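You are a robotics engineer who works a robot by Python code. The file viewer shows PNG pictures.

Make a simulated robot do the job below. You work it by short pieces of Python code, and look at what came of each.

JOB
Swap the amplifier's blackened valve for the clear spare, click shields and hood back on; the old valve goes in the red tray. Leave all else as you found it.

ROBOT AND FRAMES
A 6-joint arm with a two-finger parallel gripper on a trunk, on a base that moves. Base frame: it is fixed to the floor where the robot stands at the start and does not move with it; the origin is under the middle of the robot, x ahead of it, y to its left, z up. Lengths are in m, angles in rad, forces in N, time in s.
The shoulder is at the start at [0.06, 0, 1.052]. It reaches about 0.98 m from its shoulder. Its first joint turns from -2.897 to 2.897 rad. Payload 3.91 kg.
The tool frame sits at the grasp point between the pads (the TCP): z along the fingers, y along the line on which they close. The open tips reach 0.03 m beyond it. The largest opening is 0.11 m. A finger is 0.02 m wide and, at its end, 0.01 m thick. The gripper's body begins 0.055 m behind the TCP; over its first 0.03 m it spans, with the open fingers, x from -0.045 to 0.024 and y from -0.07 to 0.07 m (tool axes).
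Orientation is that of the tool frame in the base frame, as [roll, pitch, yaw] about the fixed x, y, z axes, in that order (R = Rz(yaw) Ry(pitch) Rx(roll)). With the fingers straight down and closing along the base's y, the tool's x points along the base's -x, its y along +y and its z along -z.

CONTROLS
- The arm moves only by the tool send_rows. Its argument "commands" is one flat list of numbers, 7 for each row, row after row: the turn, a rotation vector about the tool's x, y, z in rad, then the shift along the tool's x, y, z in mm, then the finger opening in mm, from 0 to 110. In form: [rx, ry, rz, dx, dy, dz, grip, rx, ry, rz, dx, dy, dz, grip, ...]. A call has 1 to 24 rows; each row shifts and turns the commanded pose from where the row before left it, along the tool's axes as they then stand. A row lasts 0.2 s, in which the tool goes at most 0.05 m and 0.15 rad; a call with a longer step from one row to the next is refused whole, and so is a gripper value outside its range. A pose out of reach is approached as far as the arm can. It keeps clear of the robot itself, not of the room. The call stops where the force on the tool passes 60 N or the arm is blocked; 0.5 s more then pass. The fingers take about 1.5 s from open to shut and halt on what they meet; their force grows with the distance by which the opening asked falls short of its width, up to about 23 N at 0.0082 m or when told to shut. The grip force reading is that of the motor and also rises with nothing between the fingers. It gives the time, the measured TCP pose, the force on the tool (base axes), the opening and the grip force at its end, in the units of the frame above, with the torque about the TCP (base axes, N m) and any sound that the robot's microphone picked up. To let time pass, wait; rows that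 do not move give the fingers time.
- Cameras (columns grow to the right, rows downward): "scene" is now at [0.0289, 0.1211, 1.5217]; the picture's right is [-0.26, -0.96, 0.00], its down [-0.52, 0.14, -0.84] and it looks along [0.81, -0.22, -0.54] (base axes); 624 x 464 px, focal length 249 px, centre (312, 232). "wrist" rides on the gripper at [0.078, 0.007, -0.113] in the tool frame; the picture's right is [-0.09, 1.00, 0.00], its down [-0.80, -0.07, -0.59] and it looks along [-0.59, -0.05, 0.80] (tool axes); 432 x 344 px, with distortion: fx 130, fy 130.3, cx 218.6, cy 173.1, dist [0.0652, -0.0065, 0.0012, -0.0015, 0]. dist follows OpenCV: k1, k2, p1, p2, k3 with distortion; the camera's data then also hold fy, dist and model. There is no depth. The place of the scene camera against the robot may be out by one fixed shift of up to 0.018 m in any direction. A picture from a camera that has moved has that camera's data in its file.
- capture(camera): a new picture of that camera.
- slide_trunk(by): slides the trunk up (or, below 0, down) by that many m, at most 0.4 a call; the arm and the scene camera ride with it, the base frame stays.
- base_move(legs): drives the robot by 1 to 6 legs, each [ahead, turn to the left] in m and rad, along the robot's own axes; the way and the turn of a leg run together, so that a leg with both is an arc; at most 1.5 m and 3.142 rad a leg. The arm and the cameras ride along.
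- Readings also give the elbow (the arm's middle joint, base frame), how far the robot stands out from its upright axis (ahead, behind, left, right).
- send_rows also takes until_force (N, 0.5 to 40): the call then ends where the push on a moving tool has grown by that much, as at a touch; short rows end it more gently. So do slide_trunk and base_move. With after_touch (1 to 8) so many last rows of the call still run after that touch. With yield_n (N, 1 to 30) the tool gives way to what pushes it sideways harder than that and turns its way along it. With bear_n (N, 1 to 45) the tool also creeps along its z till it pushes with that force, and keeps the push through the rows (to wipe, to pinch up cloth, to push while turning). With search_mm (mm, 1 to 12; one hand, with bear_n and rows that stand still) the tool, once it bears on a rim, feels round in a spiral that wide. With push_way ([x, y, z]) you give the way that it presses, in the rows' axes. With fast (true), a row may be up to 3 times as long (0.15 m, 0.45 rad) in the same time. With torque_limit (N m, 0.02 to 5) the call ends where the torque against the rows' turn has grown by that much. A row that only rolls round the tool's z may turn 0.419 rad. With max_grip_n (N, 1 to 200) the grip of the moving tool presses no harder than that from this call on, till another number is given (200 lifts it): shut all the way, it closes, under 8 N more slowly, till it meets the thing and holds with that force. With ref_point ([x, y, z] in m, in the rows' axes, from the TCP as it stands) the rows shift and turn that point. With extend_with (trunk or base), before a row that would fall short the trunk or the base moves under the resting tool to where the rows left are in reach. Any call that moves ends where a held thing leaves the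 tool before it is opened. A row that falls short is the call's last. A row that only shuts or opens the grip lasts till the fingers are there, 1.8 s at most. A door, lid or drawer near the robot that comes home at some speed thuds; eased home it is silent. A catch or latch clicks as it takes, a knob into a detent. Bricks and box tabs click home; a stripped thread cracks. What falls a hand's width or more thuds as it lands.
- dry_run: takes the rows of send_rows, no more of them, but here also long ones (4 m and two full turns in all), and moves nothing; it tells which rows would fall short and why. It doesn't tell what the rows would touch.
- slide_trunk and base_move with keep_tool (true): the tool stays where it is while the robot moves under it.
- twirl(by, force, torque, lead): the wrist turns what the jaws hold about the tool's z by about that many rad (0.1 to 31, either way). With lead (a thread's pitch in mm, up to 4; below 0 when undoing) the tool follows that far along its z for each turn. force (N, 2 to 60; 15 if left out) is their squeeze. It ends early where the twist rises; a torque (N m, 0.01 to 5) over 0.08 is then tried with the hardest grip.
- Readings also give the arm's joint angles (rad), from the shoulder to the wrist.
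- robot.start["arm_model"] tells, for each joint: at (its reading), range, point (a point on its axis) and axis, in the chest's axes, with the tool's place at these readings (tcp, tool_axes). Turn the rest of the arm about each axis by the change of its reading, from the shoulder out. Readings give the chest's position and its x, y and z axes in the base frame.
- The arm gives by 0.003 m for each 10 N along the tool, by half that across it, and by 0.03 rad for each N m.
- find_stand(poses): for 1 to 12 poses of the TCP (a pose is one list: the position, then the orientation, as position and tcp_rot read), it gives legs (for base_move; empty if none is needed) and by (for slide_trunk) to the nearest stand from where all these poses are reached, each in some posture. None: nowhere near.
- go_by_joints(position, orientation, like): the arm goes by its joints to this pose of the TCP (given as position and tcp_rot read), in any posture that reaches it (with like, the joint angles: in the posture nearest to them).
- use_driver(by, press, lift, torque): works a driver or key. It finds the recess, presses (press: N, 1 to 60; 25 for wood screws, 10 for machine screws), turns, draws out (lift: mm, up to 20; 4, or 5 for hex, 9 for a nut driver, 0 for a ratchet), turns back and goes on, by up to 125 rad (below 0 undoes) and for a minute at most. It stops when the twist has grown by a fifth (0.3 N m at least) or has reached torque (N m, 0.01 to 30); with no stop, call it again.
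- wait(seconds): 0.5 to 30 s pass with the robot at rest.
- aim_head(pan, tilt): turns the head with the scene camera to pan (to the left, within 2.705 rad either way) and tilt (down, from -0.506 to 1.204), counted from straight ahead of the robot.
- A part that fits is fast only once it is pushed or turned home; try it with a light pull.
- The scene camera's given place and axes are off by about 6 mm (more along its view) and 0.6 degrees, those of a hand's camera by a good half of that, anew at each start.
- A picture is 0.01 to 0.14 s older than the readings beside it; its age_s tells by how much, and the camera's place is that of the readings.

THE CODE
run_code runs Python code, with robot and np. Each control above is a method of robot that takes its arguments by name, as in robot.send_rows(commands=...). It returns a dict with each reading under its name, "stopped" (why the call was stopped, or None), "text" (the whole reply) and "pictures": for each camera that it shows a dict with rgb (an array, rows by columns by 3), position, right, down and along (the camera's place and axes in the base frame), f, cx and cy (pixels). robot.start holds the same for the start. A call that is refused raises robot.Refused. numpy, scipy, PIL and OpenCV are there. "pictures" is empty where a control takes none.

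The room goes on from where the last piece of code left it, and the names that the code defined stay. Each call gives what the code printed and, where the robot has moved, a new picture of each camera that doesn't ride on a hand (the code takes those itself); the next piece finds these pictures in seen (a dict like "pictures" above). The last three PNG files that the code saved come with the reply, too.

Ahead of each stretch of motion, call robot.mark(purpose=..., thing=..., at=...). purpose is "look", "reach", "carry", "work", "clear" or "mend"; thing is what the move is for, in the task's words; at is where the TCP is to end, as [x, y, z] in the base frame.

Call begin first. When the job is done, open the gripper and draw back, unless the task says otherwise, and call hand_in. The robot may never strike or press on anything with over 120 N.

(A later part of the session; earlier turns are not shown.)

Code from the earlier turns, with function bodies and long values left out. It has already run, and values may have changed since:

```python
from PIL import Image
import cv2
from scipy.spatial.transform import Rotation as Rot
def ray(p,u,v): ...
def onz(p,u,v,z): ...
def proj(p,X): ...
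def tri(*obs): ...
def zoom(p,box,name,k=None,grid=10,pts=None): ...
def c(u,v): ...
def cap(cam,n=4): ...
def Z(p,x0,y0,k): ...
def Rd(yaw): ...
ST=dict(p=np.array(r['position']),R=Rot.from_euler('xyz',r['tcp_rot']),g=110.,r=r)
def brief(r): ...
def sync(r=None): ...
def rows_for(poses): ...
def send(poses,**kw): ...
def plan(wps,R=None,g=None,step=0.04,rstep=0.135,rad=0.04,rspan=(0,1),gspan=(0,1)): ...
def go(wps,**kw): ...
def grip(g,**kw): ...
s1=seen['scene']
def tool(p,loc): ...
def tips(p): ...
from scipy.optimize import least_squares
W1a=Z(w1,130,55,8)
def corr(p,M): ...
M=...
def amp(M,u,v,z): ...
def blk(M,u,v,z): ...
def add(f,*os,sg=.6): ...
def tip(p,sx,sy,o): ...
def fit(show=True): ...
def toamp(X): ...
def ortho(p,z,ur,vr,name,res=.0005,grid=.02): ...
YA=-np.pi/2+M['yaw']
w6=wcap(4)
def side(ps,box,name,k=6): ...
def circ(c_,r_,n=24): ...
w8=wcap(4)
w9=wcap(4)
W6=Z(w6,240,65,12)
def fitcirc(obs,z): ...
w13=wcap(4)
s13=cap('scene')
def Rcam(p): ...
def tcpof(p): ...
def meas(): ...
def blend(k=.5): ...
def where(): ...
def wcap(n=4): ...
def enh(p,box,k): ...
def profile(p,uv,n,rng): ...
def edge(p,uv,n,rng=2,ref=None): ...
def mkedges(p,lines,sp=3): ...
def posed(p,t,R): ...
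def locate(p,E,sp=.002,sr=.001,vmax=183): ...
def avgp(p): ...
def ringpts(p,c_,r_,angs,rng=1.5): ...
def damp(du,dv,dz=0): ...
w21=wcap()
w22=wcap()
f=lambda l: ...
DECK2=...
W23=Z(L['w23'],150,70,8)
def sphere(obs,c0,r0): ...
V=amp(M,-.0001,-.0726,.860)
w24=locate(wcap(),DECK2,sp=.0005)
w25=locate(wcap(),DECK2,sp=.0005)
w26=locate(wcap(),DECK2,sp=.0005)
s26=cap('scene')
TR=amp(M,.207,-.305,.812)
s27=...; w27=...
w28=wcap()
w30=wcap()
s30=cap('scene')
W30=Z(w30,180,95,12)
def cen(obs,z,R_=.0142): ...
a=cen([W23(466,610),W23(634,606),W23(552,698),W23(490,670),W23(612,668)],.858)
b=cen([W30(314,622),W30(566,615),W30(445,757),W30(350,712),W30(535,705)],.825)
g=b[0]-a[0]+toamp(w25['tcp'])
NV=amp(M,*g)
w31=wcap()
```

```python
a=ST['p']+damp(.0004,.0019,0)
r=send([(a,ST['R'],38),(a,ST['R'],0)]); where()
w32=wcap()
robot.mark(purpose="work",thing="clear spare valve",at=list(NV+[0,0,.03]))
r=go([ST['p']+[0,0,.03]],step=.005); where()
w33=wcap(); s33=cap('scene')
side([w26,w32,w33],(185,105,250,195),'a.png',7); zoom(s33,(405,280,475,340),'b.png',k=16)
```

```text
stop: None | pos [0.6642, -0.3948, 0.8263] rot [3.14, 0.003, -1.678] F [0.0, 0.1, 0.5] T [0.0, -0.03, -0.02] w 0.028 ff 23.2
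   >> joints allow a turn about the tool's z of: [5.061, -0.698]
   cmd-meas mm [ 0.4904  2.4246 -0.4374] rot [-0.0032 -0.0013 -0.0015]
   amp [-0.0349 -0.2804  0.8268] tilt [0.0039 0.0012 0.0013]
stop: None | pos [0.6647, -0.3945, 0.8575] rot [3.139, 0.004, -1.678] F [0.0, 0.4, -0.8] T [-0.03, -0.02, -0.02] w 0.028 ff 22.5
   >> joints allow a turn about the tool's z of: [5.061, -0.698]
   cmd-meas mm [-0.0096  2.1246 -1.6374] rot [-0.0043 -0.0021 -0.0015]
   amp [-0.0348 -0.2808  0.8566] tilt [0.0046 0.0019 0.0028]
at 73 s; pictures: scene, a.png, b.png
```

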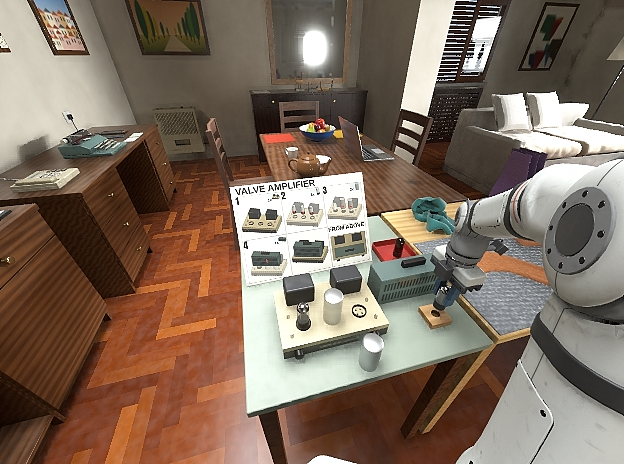

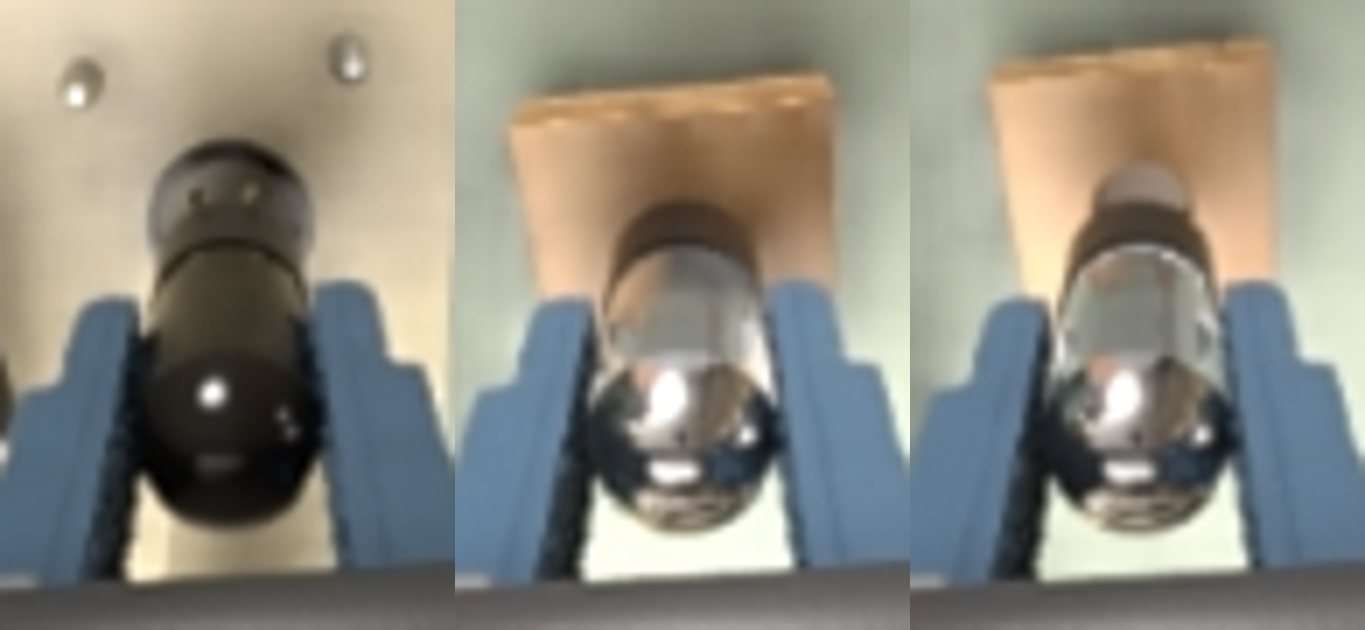

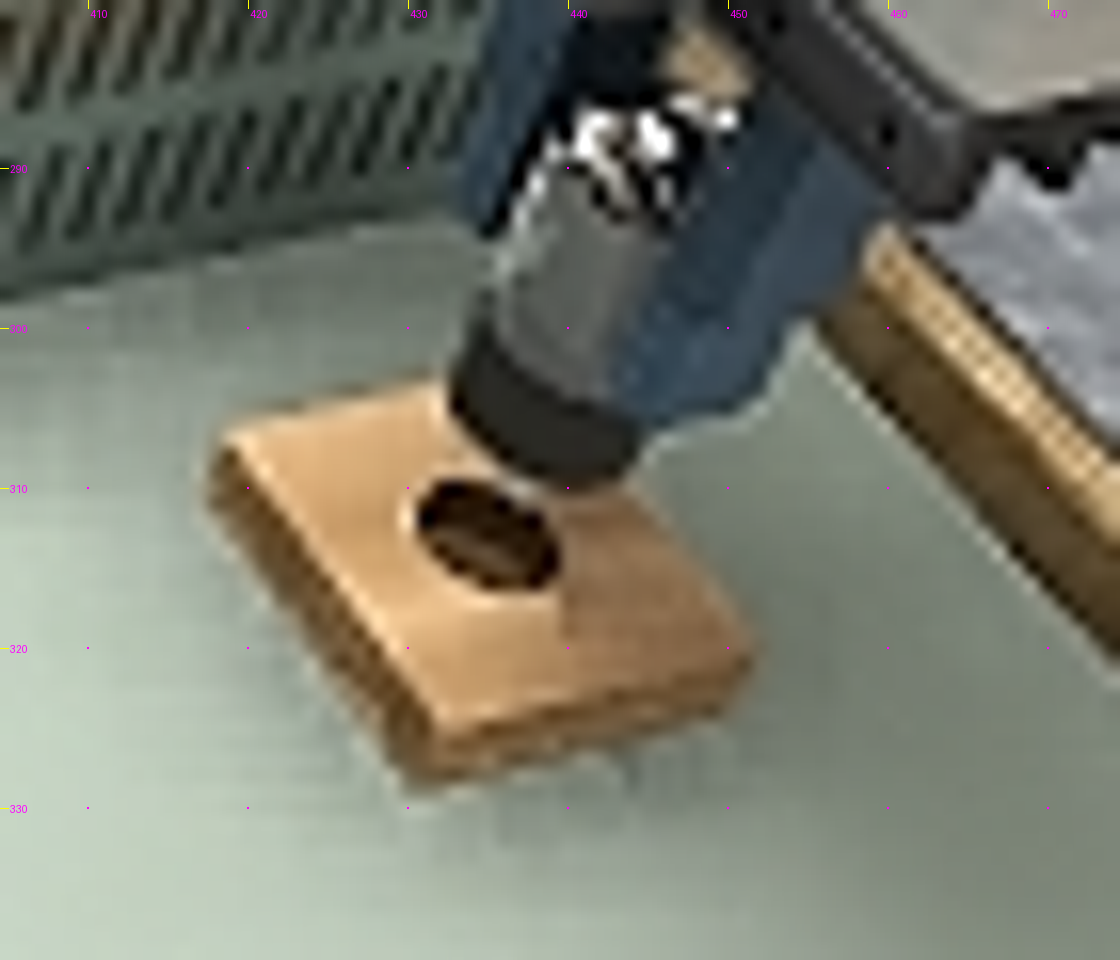

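```python
w33=wcap(12); s33=cap('scene',12)
def tiles(items,name,S=440,cols=3,gain=None):
    ims=[]
    for p,(cx,cy),h in items:
        a=p['rgb'][cy-h:cy+h,cx-h:cx+h]
        a=cv2.resize(a,(S,S),interpolation=cv2.INTER_LANCZOS4)
        if gain: a=np.clip((a.astype(float)-gain[0])*gain[1],0,255).astype(np.uint8)
        ims.append(a)
    while len(ims)%cols: ims.append(ims[0]*0)
    Image.fromarray(np.vstack([np.hstack(ims[i:i+cols]) for i in range(0,len(ims),cols)])).save(name)
tiles([(w33,(217,150),18),(w32,(217,150),18),(w31,(217,150),18),(w8,(295,117),26),(w6,(292,112),24),(w30,(216,138),18)],'a.png',gain=(50,1.8))
tiles([(w9,(221,168),14),(w13,(218,119),12),(s13,(302,316),16),(s13,(332,309),16),(s1,(439,305),16),(s33,(440,302),16)],'b.png',gain=(20,1.5))
```

```text
at 73 s; pictures: a.png, b.png
```

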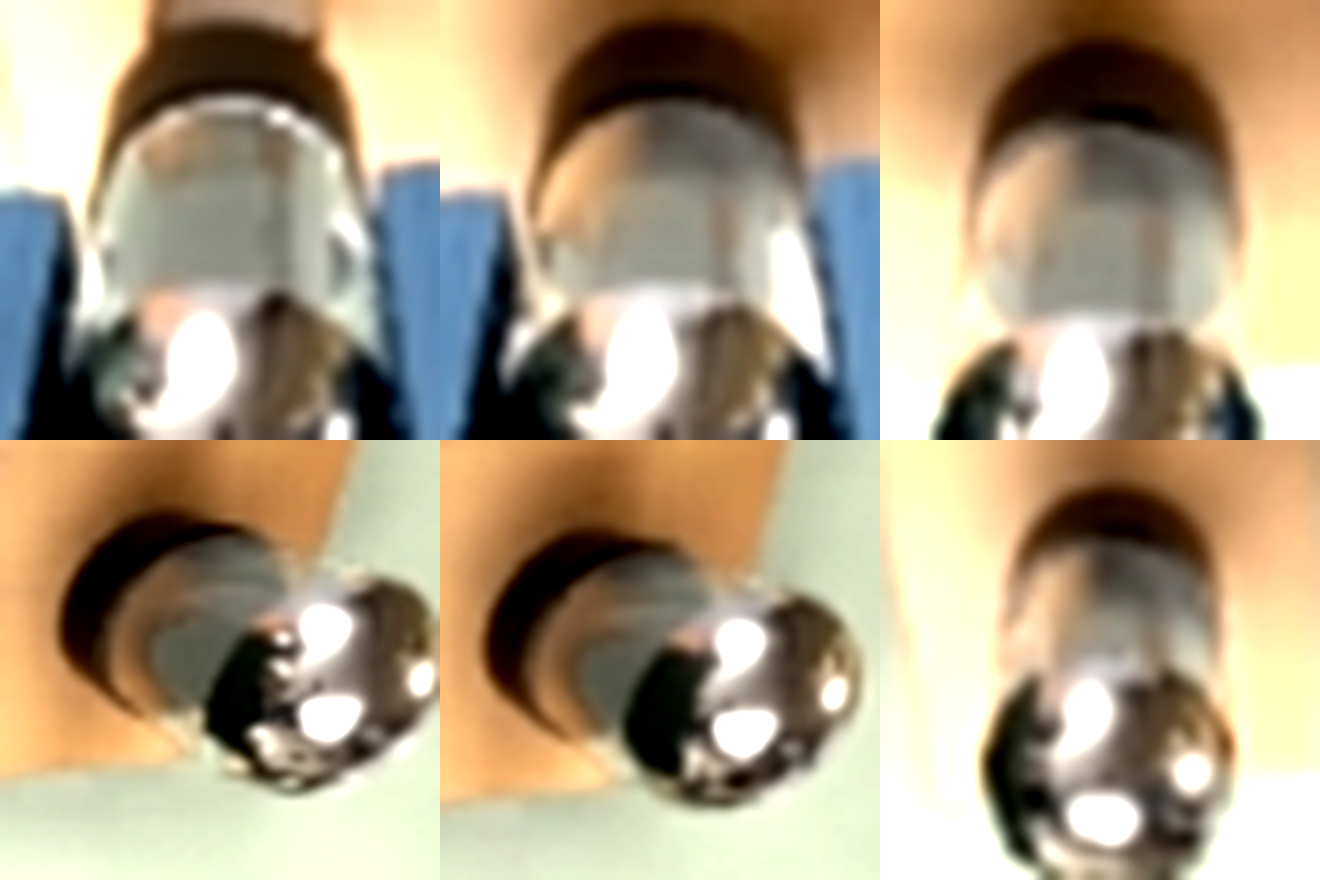

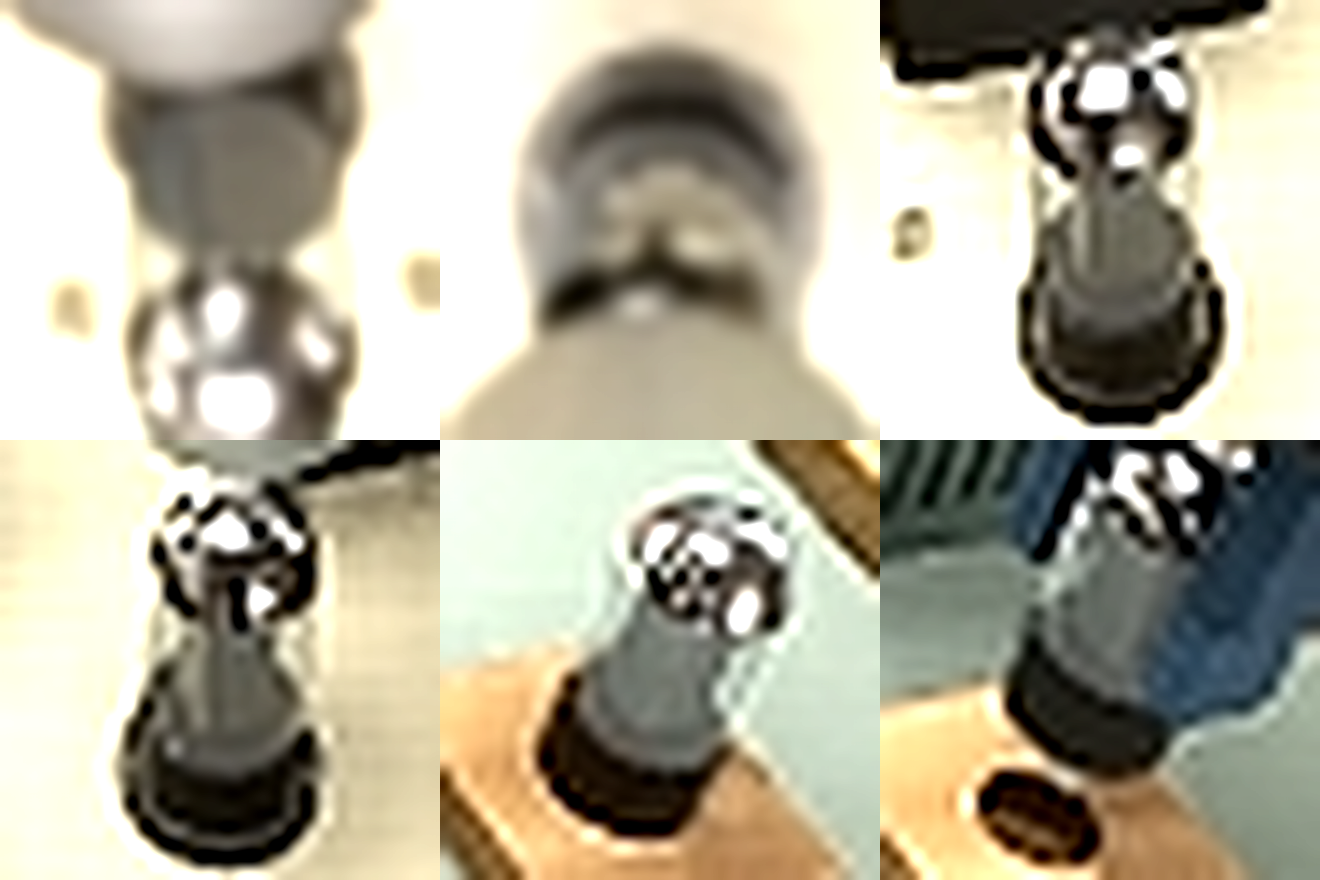

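```python
robot.mark(purpose="carry",thing="clear spare valve",at=list(V))
blend(.6)
via=amp(M,-.055,-.125,1.0)
r=go([[*ST['p'][:2],.95],via],R=Rd(YA),rad=.08,step=.04); where()
w34=wcap(8); s34=cap('scene',12)
uv=proj(corr(s34,M),tool(w34,[0,0,.062]))[0]; print(uv)
cx,cy=int(uv[0]),int(uv[1])
def pins(p,th,z): return tool(p,[[.009*np.cos(th+np.pi/4+i*np.pi/2),.009*np.sin(th+np.pi/4+i*np.pi/2),z] for i in range(4)])
zoom(s34,(cx-20,cy-20,cx+20,cy+16),'a.png',k=28,pts=proj(corr(s34,M),pins(w34,0,.073)))
zoom(w34,(190,120,245,185),'b.png',k=16)
```

```text
stop: None | pos [0.6603, -0.2352, 0.9989] rot [3.14, 0.003, -1.678] F [0.5, -0.9, -0.3] T [0.0, -0.02, 0.0] w 0.028 ff 23.0
   >> joints allow a turn about the tool's z of: [4.887, -1.047]
   cmd-meas mm [ 0.9601 -1.9812  1.1   ] rot [-0.0032 -0.0013 -0.0015]
   amp [-0.0561 -0.1233  0.9985] tilt [0.0029 0.0005 0.0018]
[399.2847 285.9608]
at 75 s; pictures: scene, a.png, b.png
```

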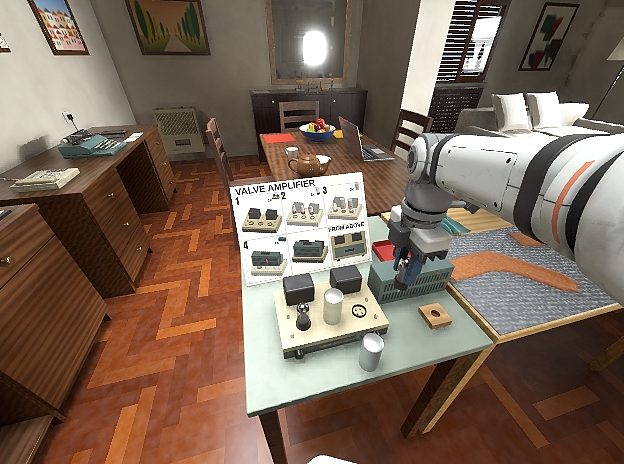

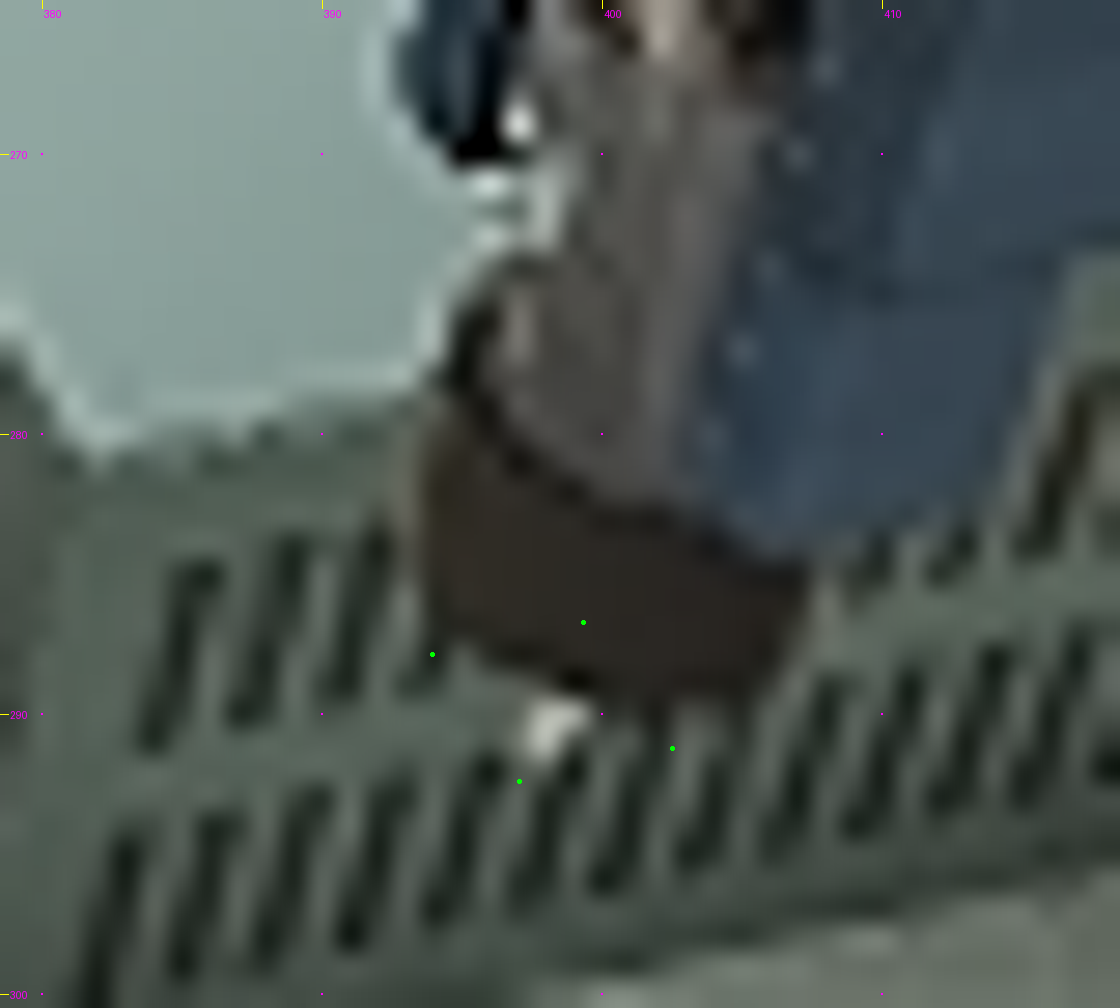

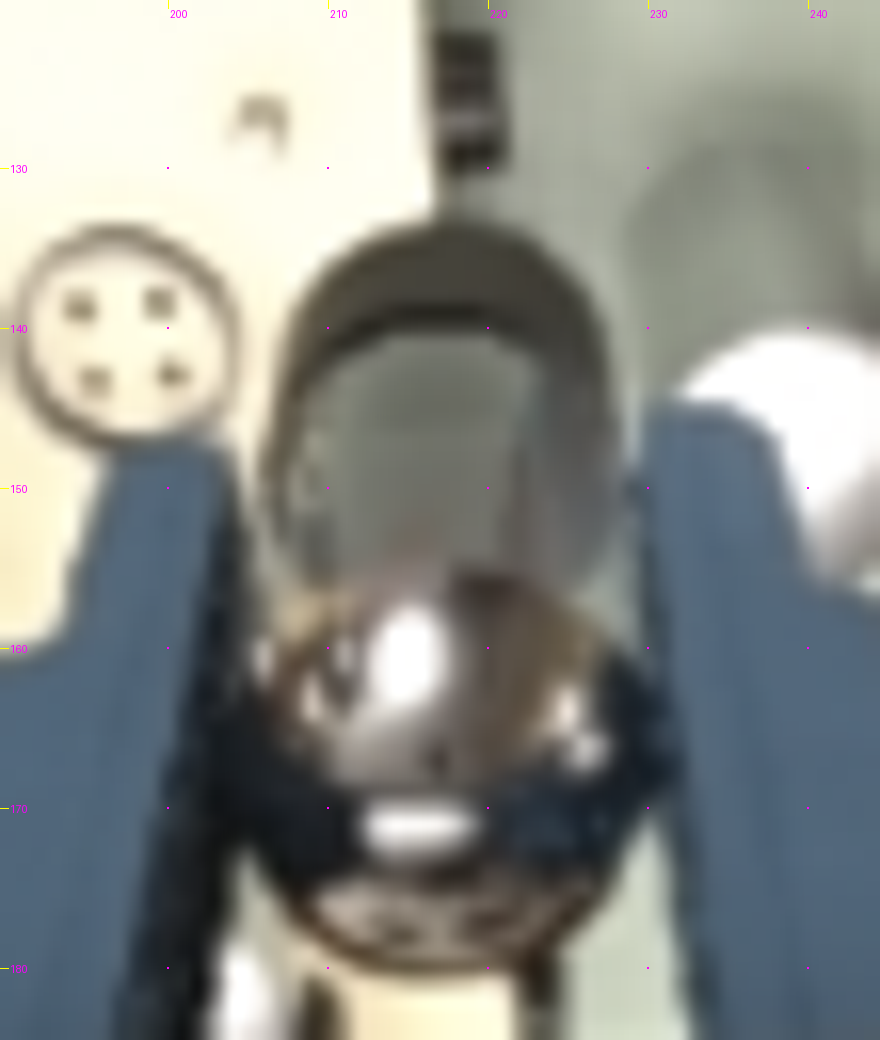

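```python
q=corr(s34,M)
def tcirc(p,r_,z,n=40): return tool(p,[[r_*np.cos(t),r_*np.sin(t),z] for t in np.linspace(0,2*np.pi,n,endpoint=False)])
np.set_printoptions(linewidth=200)
g=s34['rgb'].astype(float); bg=s27['rgb'].astype(float)
k=g[295:302,384:420].mean()/bg[295:302,384:420].mean(); bg*=k
print('   ',np.arange(391,410))
for v in range(280,295): print(v,np.round(g[v,391:410,1]).astype(int))
print()
for v in range(280,295): print(v,np.round((g-bg)[v,391:410,1]).astype(int))
# silhouette fit using chroma (base is brown, hood is green)
SS=8;x0,y0,x1,y1=388,280,412,295
def mask(off,r_):
    P=np.vstack([proj(q,tcirc(w34,r_,.062,80)),proj(q,tcirc(w34,r_,.03,80))])+off
    h=cv2.convexHull((((P-[x0,y0]+.5)*SS-.5)*16).astype(np.int32)); m=np.zeros(((y1-y0)*SS,(x1-x0)*SS),np.uint8); cv2.fillConvexPoly(m,h,1,shift=4)
    return m.reshape(y1-y0,SS,x1-x0,SS).mean((1,3))
res=[]
Wt=np.ones((y1-y0,x1-x0));Wt[:5,8:]=0;Wt[10:12,9:12]=0
for du in np.arange(-1,2.1,.1):
    for dv in np.arange(-2,1.1,.1):
        for r_ in(.0145,.015,.0155):
            m=mask([du,dv],r_)[...,None]; im=m*np.array([42,39,34])+(1-m)*bg[y0:y1,x0:x1]
            res.append((((im-g[y0:y1,x0:x1])**2*Wt[...,None]).sum(),du,dv,r_))
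res.sort();print(np.array(res[:4]));off=np.array(res[0][1:3])
for th in (-.3,-.15,0,.15,.3): print(th,(proj(q,pins(w34,th,.0705))+off).round(1).tolist())
zoom(np.clip((g-bg)*3+128,0,255).astype(np.uint8),(cx-20,cy-20,cx+20,cy+16),'a.png',k=28,pts=np.vstack([proj(q,pins(w34,0,.073)),proj(q,pins(w34,0,.069)),proj(q,tcirc(w34,.015,.062))])+off)
```

```text
[391 392 393 394 395 396 397 398 399 400 401 402 403 404 405 406 407 408 409]
280 [ 83  85 100  70  48  28  49  74  70  61  74  80  66  76  56  61  68  71  68]
281 [92 93 97 55 40 49 21 44 68 72 74 78 64 68 61 62 73 75 71]
282 [95 96 99 44 41 46 44 37 29 59 67 66 72 66 64 68 78 74 71]
283 [103  72  95  48  42  44  43  42  41  32  34  30  47  50  73  72  76  71  69]
284 [75 35 76 47 44 44 43 42 41 40 39 37 34 26 47 69 65 76 79]
285 [64 46 82 45 45 44 43 42 41 40 39 38 37 35 31 30 34 81 58]
286 [ 54  59 113  42  46  44  43  42  41  40  39  38  36  37  35  34  42 108  73]
287 [ 42  77 106  45  40  40  42  40  41  40  38  39  38  37  34  34  64 107 101]
288 [ 40  94  88  37  86  47  30  33  38  40  40  39  38  36  34  34  82 106 103]
289 [ 43 101  65  66 100  96  89  68  19  30  38  36  33  32  31  59 104  54  74]
290 [ 86 102 100 100  96  92 102 176 164  58  52  30  72  62  43  92  85  37  94]
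291 [ 98  98  97  97 101  83 118 181  81  81  84  42  97  80  55  96  65  50  96]
292 [ 99  88  72  93  74  30  86  93  27  98  58  51 103  50  68  96  38  73  83]
293 [103  53  50  99  55  56  97  43  57  95  40  71  94  38  75  78  30  86  62]
294 [108  40  74  99  37  79  93  36  78  78  35  86  66  38  86  52  46  82  37]

280 [ -1  -5  10 -20 -39 -62 -38 -17 -22 -33 -21 -15 -28 -23 -40 -26 -26  16   4]
281 [ -2  -2   1 -41 -55 -46 -72 -49 -31 -24 -24   7 -26 -16  35 -16  -7  45 -23]
282 [ -4  -5  -1 -58 -65 -56 -43 -34   0 -35   5  36 -32  -1  27 -33  23  35 -29]
283 [ -3 -15  32 -64  10 -13 -59  -4 -11 -70   0 -25 -57   6  16 -31  46   9 -31]
284 [ -1 -13   5 -47  11 -41 -56  19 -41 -54  14 -45 -58  -5 -35 -19  36 -14  -6]
285 [  0  -9 -22 -33   7 -59 -41  10 -61 -33  18 -63 -32   1 -71 -33 -14 -22   6]
286 [ -3   2  -1 -12  -8 -63 -17 -12 -67  -8   0 -70 -16 -20 -66  -2 -25   8   0]
287 [  0  -3  -2   6 -35 -66   4 -37 -58  10 -33 -56 -11 -54 -65 -60 -39  13   0]
288 [  0  -2  -3   5  -6 -41   5 -61 -53 -36 -63 -62 -65 -66 -67 -65 -18   3   3]
289 [ -2  -5   0  -1   1  -2 -13 -33 -80 -69 -58 -64 -67 -69 -65 -31   4   1  -2]
290 [  0  -2  -3  -3  -5  -8   3  75  62 -43 -49 -43 -15 -32  15  12   1   9  -2]
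291 [ -6  -4  -5  -4  -5 -13  18  93  40  -6   8  14   3   9   8 -10   3   6   2]
292 [ -4  -8  -3  -6  -4  -2 -14  24 -10 -10  -2   4  -1  -1   1   1   5   2  -1]
293 [-4 -4  1 -4 -1  0 -6 -6 -3 -6  1  0  0 10 -1 -2  6 -1  2]
294 [-3  0 -1 -7  0 -3 -1  2  0 -5  2  0 -4  4  0  0  4 -5  4]
[[42571.4947     0.9       -1.3        0.0145]
 [42575.8319     0.8       -1.3        0.0145]
 [42641.8432     0.8       -1.2        0.0145]
 [42831.6551     0.9       -1.2        0.0145]]
-0.3 [[403.8, 288.2], [399.5, 290.7], [394.9, 286.7], [399.2, 284.3]]
-0.15 [[403.8, 288.7], [398.9, 290.5], [394.9, 286.2], [399.8, 284.4]]
0 [[403.7, 289.1], [398.2, 290.3], [395.1, 285.8], [400.5, 284.6]]
0.15 [[403.5, 289.5], [397.6, 290.0], [395.3, 285.4], [401.1, 284.9]]
0.3 [[403.2, 289.9], [397.0, 289.7], [395.6, 285.0], [401.7, 285.2]]
at 75 s; pictures: a.png
```

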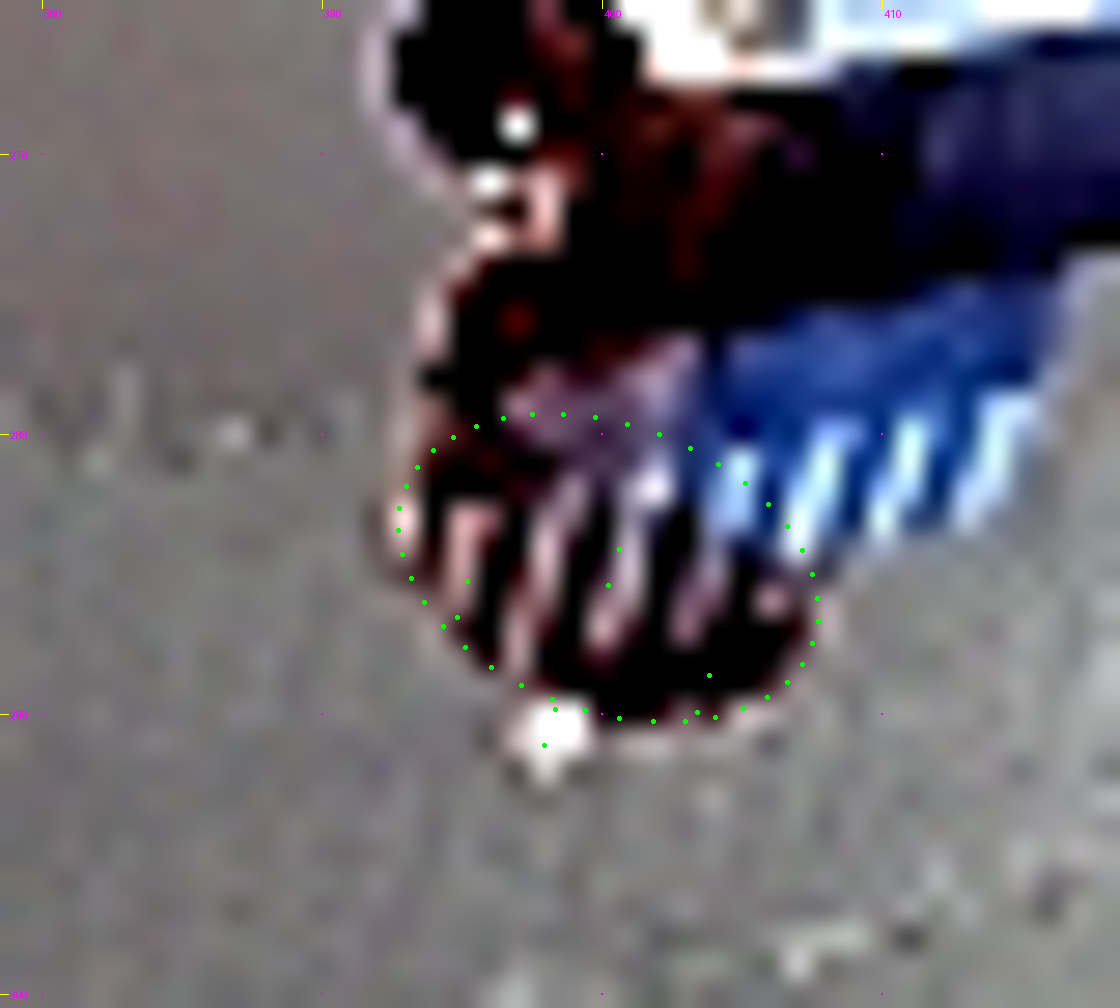

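```python
blend(.5)
RV=Rot.from_rotvec([.0015,-.0015,0])*Rd(YA)
VT=amp(M,-.0005,-.0722,.878)
r=go([[*VT[:2],.95],VT],R=RV,rad=.05,step=.03); where()
w35=locate(wcap(8),DECK2,sp=.0005); print(toamp(w35['tcp']),'pins',toamp(tool(w35,[0,0,.073])),'ref',toamp(tool(w25,[0,0,.067])))
s35=cap('scene')
side([w26,w35],(185,105,250,195),'a.png',10); side([s26,s35],(345,285,380,325),'b.png',18)
def inhand(p,z,r_,angs,rng=1.5):
    q=corr(p,M);P=[];R=Rot.from_euler('xyz',p['rot'])
    for a in angs:
        uv=proj(q,tool(p,[[r_*np.cos(a),r_*np.sin(a),z],[r_*np.cos(a+.01),r_*np.sin(a+.01),z]]));d=uv[1]-uv[0];d/=np.linalg.norm(d)
        e=edge(p,uv[0],np.array([-d[1],d[0]]),rng)
        if e is None: continue
        o_,d=ray(q,*e[0]);o_=R.inv().apply(o_-p['tcp']);d=R.inv().apply(d);P.append((o_+d*(z-o_[2])/d[2])[:2])
    P=np.array(P);o=least_squares(lambda x:np.linalg.norm(P-x,axis=1)-r_,[0,0],loss='soft_l1',f_scale=.0003,x_scale=1e-3);return o.x*1e3,len(P),np.std(o.fun)*1e3
for n,p in dict(w27=w27,w28=w28,w32=w32,w33=w33,w34=w34).items(): print(n,inhand(p,.061,.015,np.linspace(-1.3,1.3,25)))
```

```text
stop: None | pos [0.7201, -0.1899, 0.8782] rot [-3.136, 0.001, -1.676] F [0.8, 0.3, 0.3] T [0.02, 0.0, 0.01] w 0.028 ff 23.3
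   >> joints allow a turn about the tool's z of: [4.712, -1.222]
   cmd-meas mm [ 1.0753 -0.7167 -0.2   ] rot [ 0.0011  0.0042 -0.0035]
   amp [-0.0015 -0.0718  0.8785] tilt [-0.0002 -0.0051  0.0022]
   located n 66 rms px 0.11 d mm [ 0.6069 -0.3429 -0.3253] sd [0.1257 0.1116 0.2515]
[-0.0009 -0.0721  0.8782] pins [-0.0005 -0.0721  0.8052] ref [-0.0005 -0.0722  0.7919]
w27 (array([ 0.005 , -0.5376]), 23, np.float64(0.44379085409473573))
w28 (array([-0.0978, -0.4858]), 22, np.float64(0.5401205092042695))
w32 (array([ 0.1798, -0.4757]), 25, np.float64(0.1689773212767327))
w33 (array([-0.0188, -0.6259]), 24, np.float64(0.4178469744718804))
w34 (array([-0.2373, -0.5627]), 25, np.float64(0.18572793071693572))
at 77 s; pictures: scene, a.png, b.png
```

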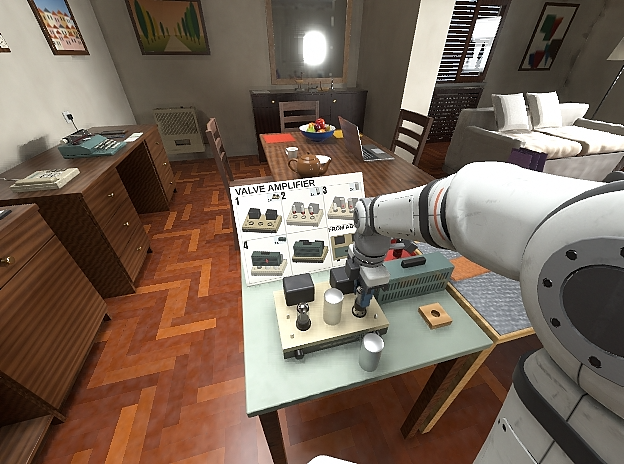

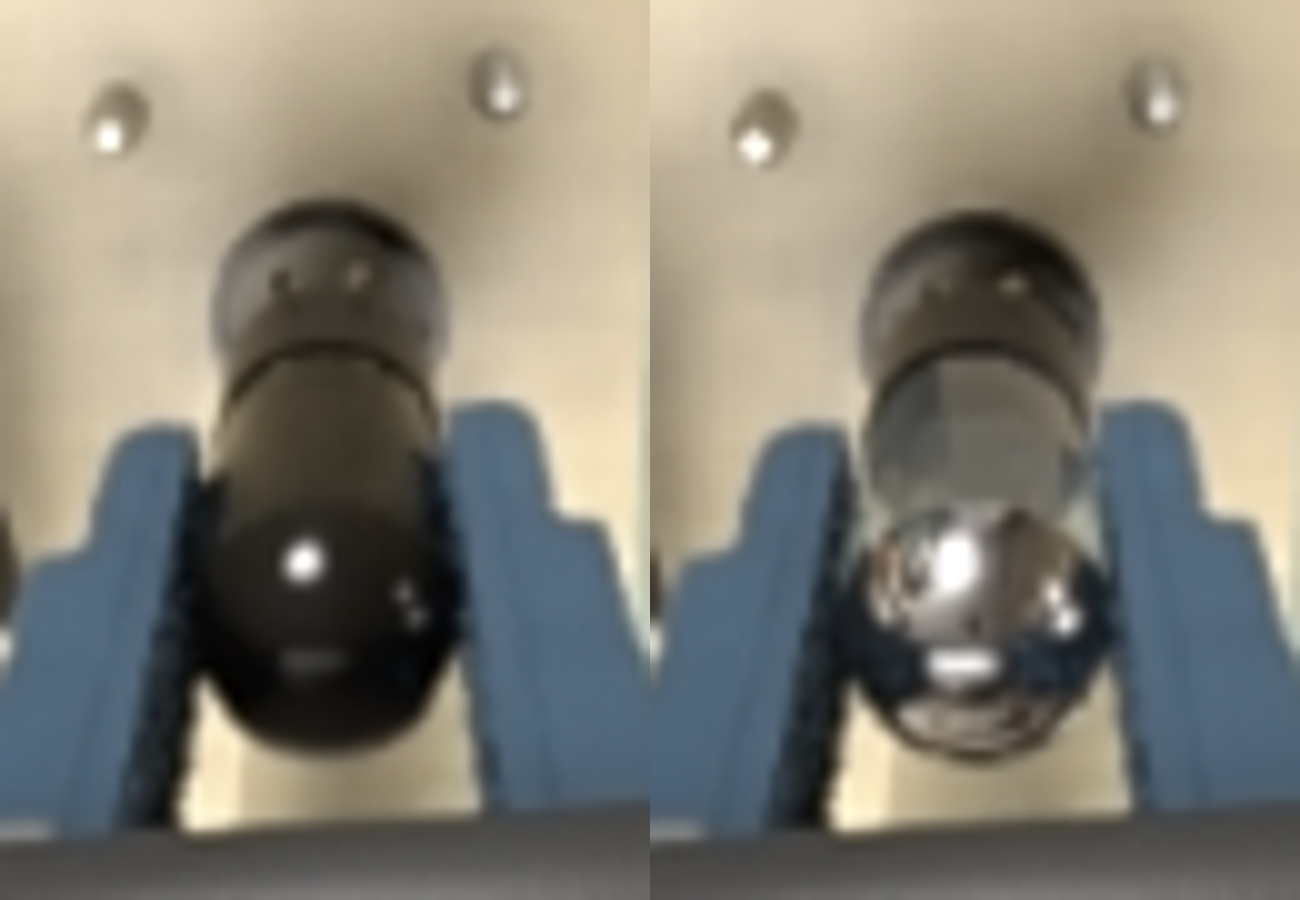

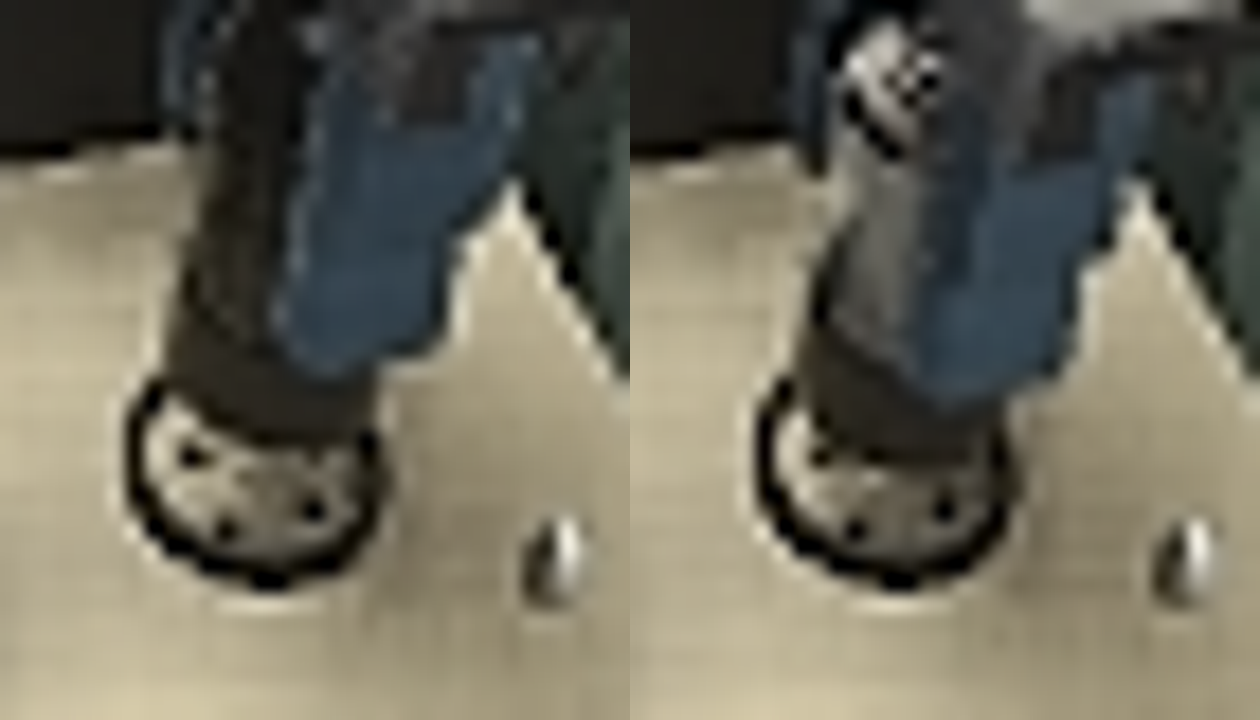

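```python
robot.mark(purpose="work",thing="clear spare valve",at=[*VT[:2],.859])
r=go([[*VT[:2],.855]],step=.002,until_force=6); where()
w36=locate(wcap(4),DECK2,sp=.0005); print(toamp(w36['tcp']),'pins',toamp(tool(w36,[0,0,.073])))
side([w25,w36],(185,105,250,195),'a.png',10)
```

```text
stop: stopped in row 14: the force on the tool changed by as much as was asked; the commanded pose now lies on the row's line, as far along as the tool got | pos [0.7213, -0.1886, 0.859] rot [-3.14, 0.0, -1.677] F [-0.3, 0.8, -2.0] T [0.0, 0.09, 0.0] w 0.028 ff 23.4
   >> joints allow a turn about the tool's z of: [4.712, -1.222]
   >> heard: snap
   >> stopped in row 14: the force on the tool changed by as much as was asked; the commanded pose now lies on the row's line, as far along as the tool got
   cmd-meas mm [0. 0. 0.] rot [0. 0. 0.]
   amp [-0.0012 -0.0709  0.8592] tilt [ 0.0002 -0.0019  0.0018]
   located n 66 rms px 0.17 d mm [ 0.4983 -1.0697 -1.1608] sd [0.114  0.1051 0.257 ]
[-0.0005 -0.0719  0.8581] pins [-0.0004 -0.0719  0.7851]
at 80 s; pictures: scene, a.png
```

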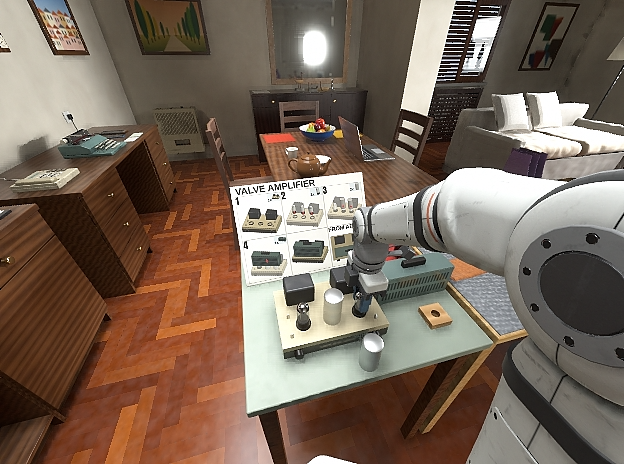

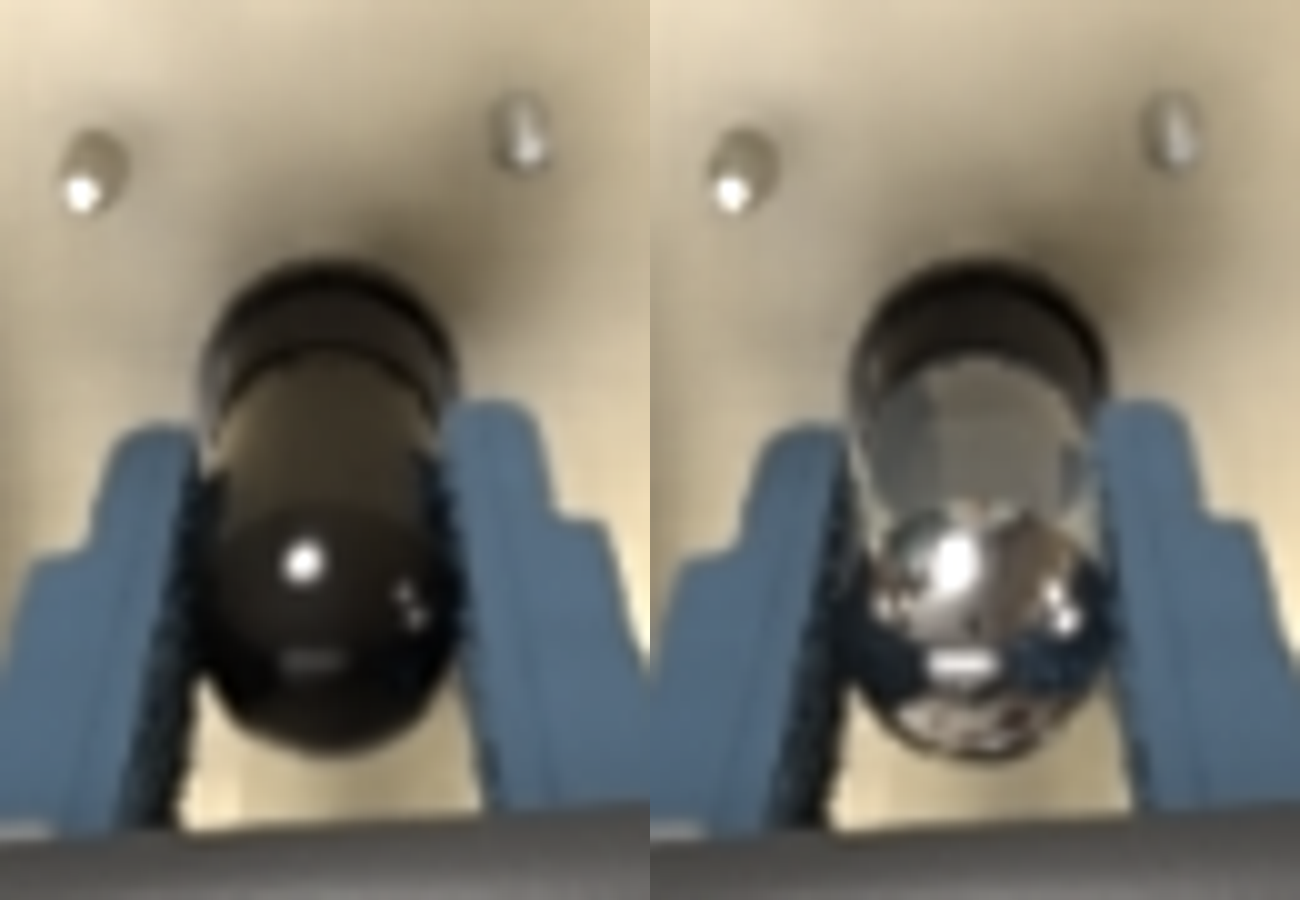

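```python
ST['p']=w36['tcp'].copy(); ST['R']=Rot.from_euler('xyz',w36['rot'])
a=ST['p']+[0,0,.0005]
r=send([(a,ST['R'],0)]*3); where()
w37=locate(wcap(),DECK2,sp=.0005); print(toamp(w37['tcp']))
```

```text
stop: None | pos [0.7213, -0.1887, 0.859] rot [-3.14, 0.001, -1.677] F [0.5, 2.7, -3.5] T [0.07, 0.06, -0.04] w 0.028 ff 23.0
   >> mean force: [0.67, 2.72, -2.34]
   >> joints allow a turn about the tool's z of: [4.712, -1.222]
   cmd-meas mm [-0.1387 -1.6517 -0.4229] rot [-0.0007 -0.0003 -0.0014]
   amp [-0.0011 -0.071   0.8592] tilt [ 0.0012 -0.0021  0.0019]
   located n 66 rms px 0.16 d mm [ 0.4867 -1.0272 -1.1464] sd [0.1127 0.1061 0.249 ]
[-0.0005 -0.072   0.8581]
at 81 s; pictures: scene
```

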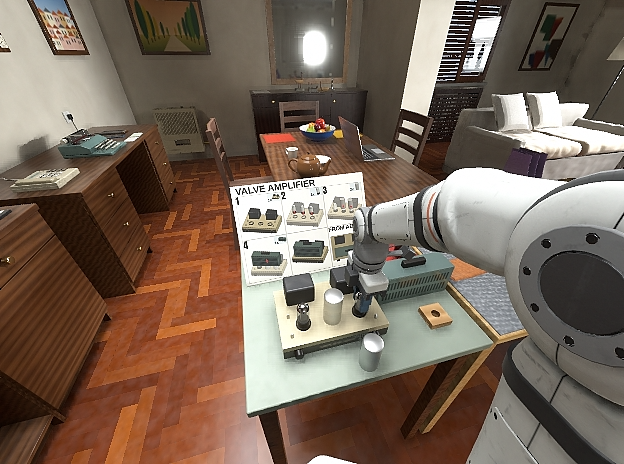

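```python
robot.mark(purpose="clear",thing="clear spare valve",at=[*VT[:2],.92])
r=grip(50)
w38=locate(wcap(),DECK2,sp=.0005); print(toamp(w38['tcp']))
print(fitcirc(ringpts(w38,(-.102,-.059,.828),.0223,np.linspace(0,2*np.pi,30),2),.828), fitcirc(ringpts(w22,(-.102,-.059,.828),.0223,np.linspace(0,2*np.pi,30),2),.828),toamp(w22['tcp']))
if 'pop' not in r['text']:
    ST['p']=w38['tcp'].copy()
    G=amp(M,-.102,-.059,.8305)
    robot.mark(purpose="reach",thing="right shield",at=list(G))
    r=go([[*ST['p'][:2],.925],[*G[:2],.915],G],R=Rd(YA),g=58,gspan=(.2,.6),rad=.03,step=.03); where()
    w39=wcap(); s39=cap('scene')
    side([w22,w39],(160,95,265,195),'a.png',7)
```

```text
stop: None | pos [0.7198, -0.1916, 0.8585] rot [-3.14, 0.001, -1.677] F [0.6, 0.0, -0.3] T [0.01, 0.02, -0.02] w 0.0498 ff 0.1
   >> mean force: [0.16, 1.22, -0.78]
   >> joints allow a turn about the tool's z of: [4.712, -1.222]
   cmd-meas mm [1.3613 1.2483 0.0771] rot [-0.0007 -0.0003 -0.0014]
   located n 66 rms px 0.14 d mm [ 0.5389 -0.0667  0.3073] sd [0.111  0.1024 0.2308]
[-0.0008 -0.0731  0.8588]
(array([-0.1028, -0.0571,  0.0223]), np.float64(0.002334389319253078)) (array([-0.1011, -0.058 ,  0.0225]), np.float64(0.0017056904777435246)) [-0.1021 -0.0593  0.8303]
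stop: None | pos [0.6222, -0.166, 0.8311] rot [-3.138, 0.001, -1.677] F [0.0, -0.4, -0.4] T [-0.02, -0.01, -0.01] w 0.0561 ff 0.0
   >> joints allow a turn about the tool's z of: [4.712, -1.222]
   cmd-meas mm [-0.489  -0.4644 -0.6   ] rot [-0.0006  0.0037 -0.0025]
   amp [-0.102  -0.058   0.8303] tilt [ 0.0007 -0.0044  0.0018]
at 84 s; pictures: scene, a.png
```

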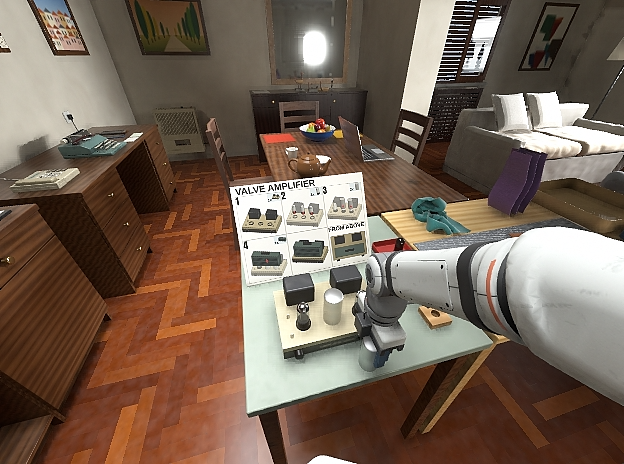

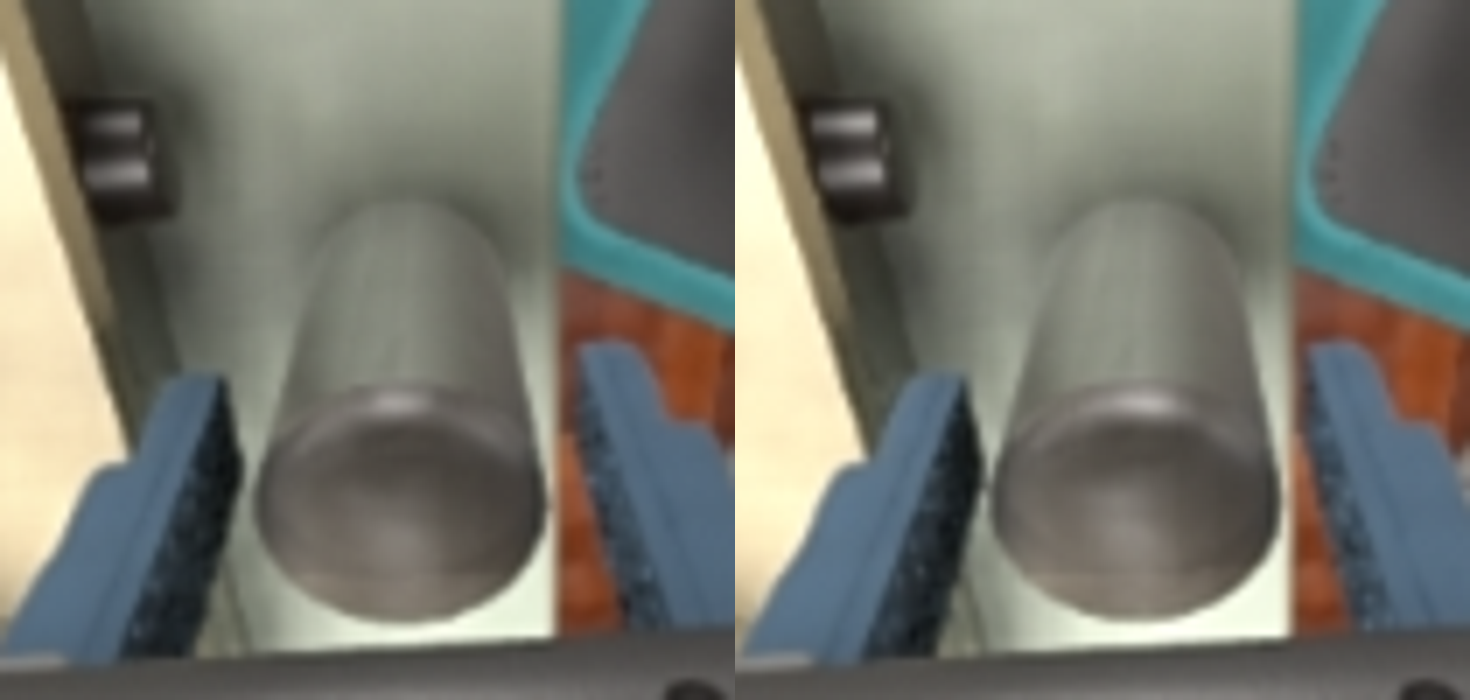

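```python
r=grip(0); where()
w40=wcap()
side([w21,w40],(45,105,255,205),'a.png',4); side([w21,w40],(175,105,255,195),'b.png',8)
```

```text
stop: None | pos [0.6224, -0.166, 0.831] rot [-3.138, 0.001, -1.677] F [0.7, 0.9, 0.5] T [-0.02, 0.03, 0.0] w 0.0435 ff 22.5
   >> mean force: [-0.1, -0.25, -0.08]
   >> joints allow a turn about the tool's z of: [4.712, -1.222]
   cmd-meas mm [-0.689  -0.4644 -0.5   ] rot [-0.0006  0.0037 -0.0025]
   amp [-0.1018 -0.058   0.8302] tilt [ 0.0006 -0.0045  0.0018]
at 85 s; pictures: scene, a.png, b.png
```

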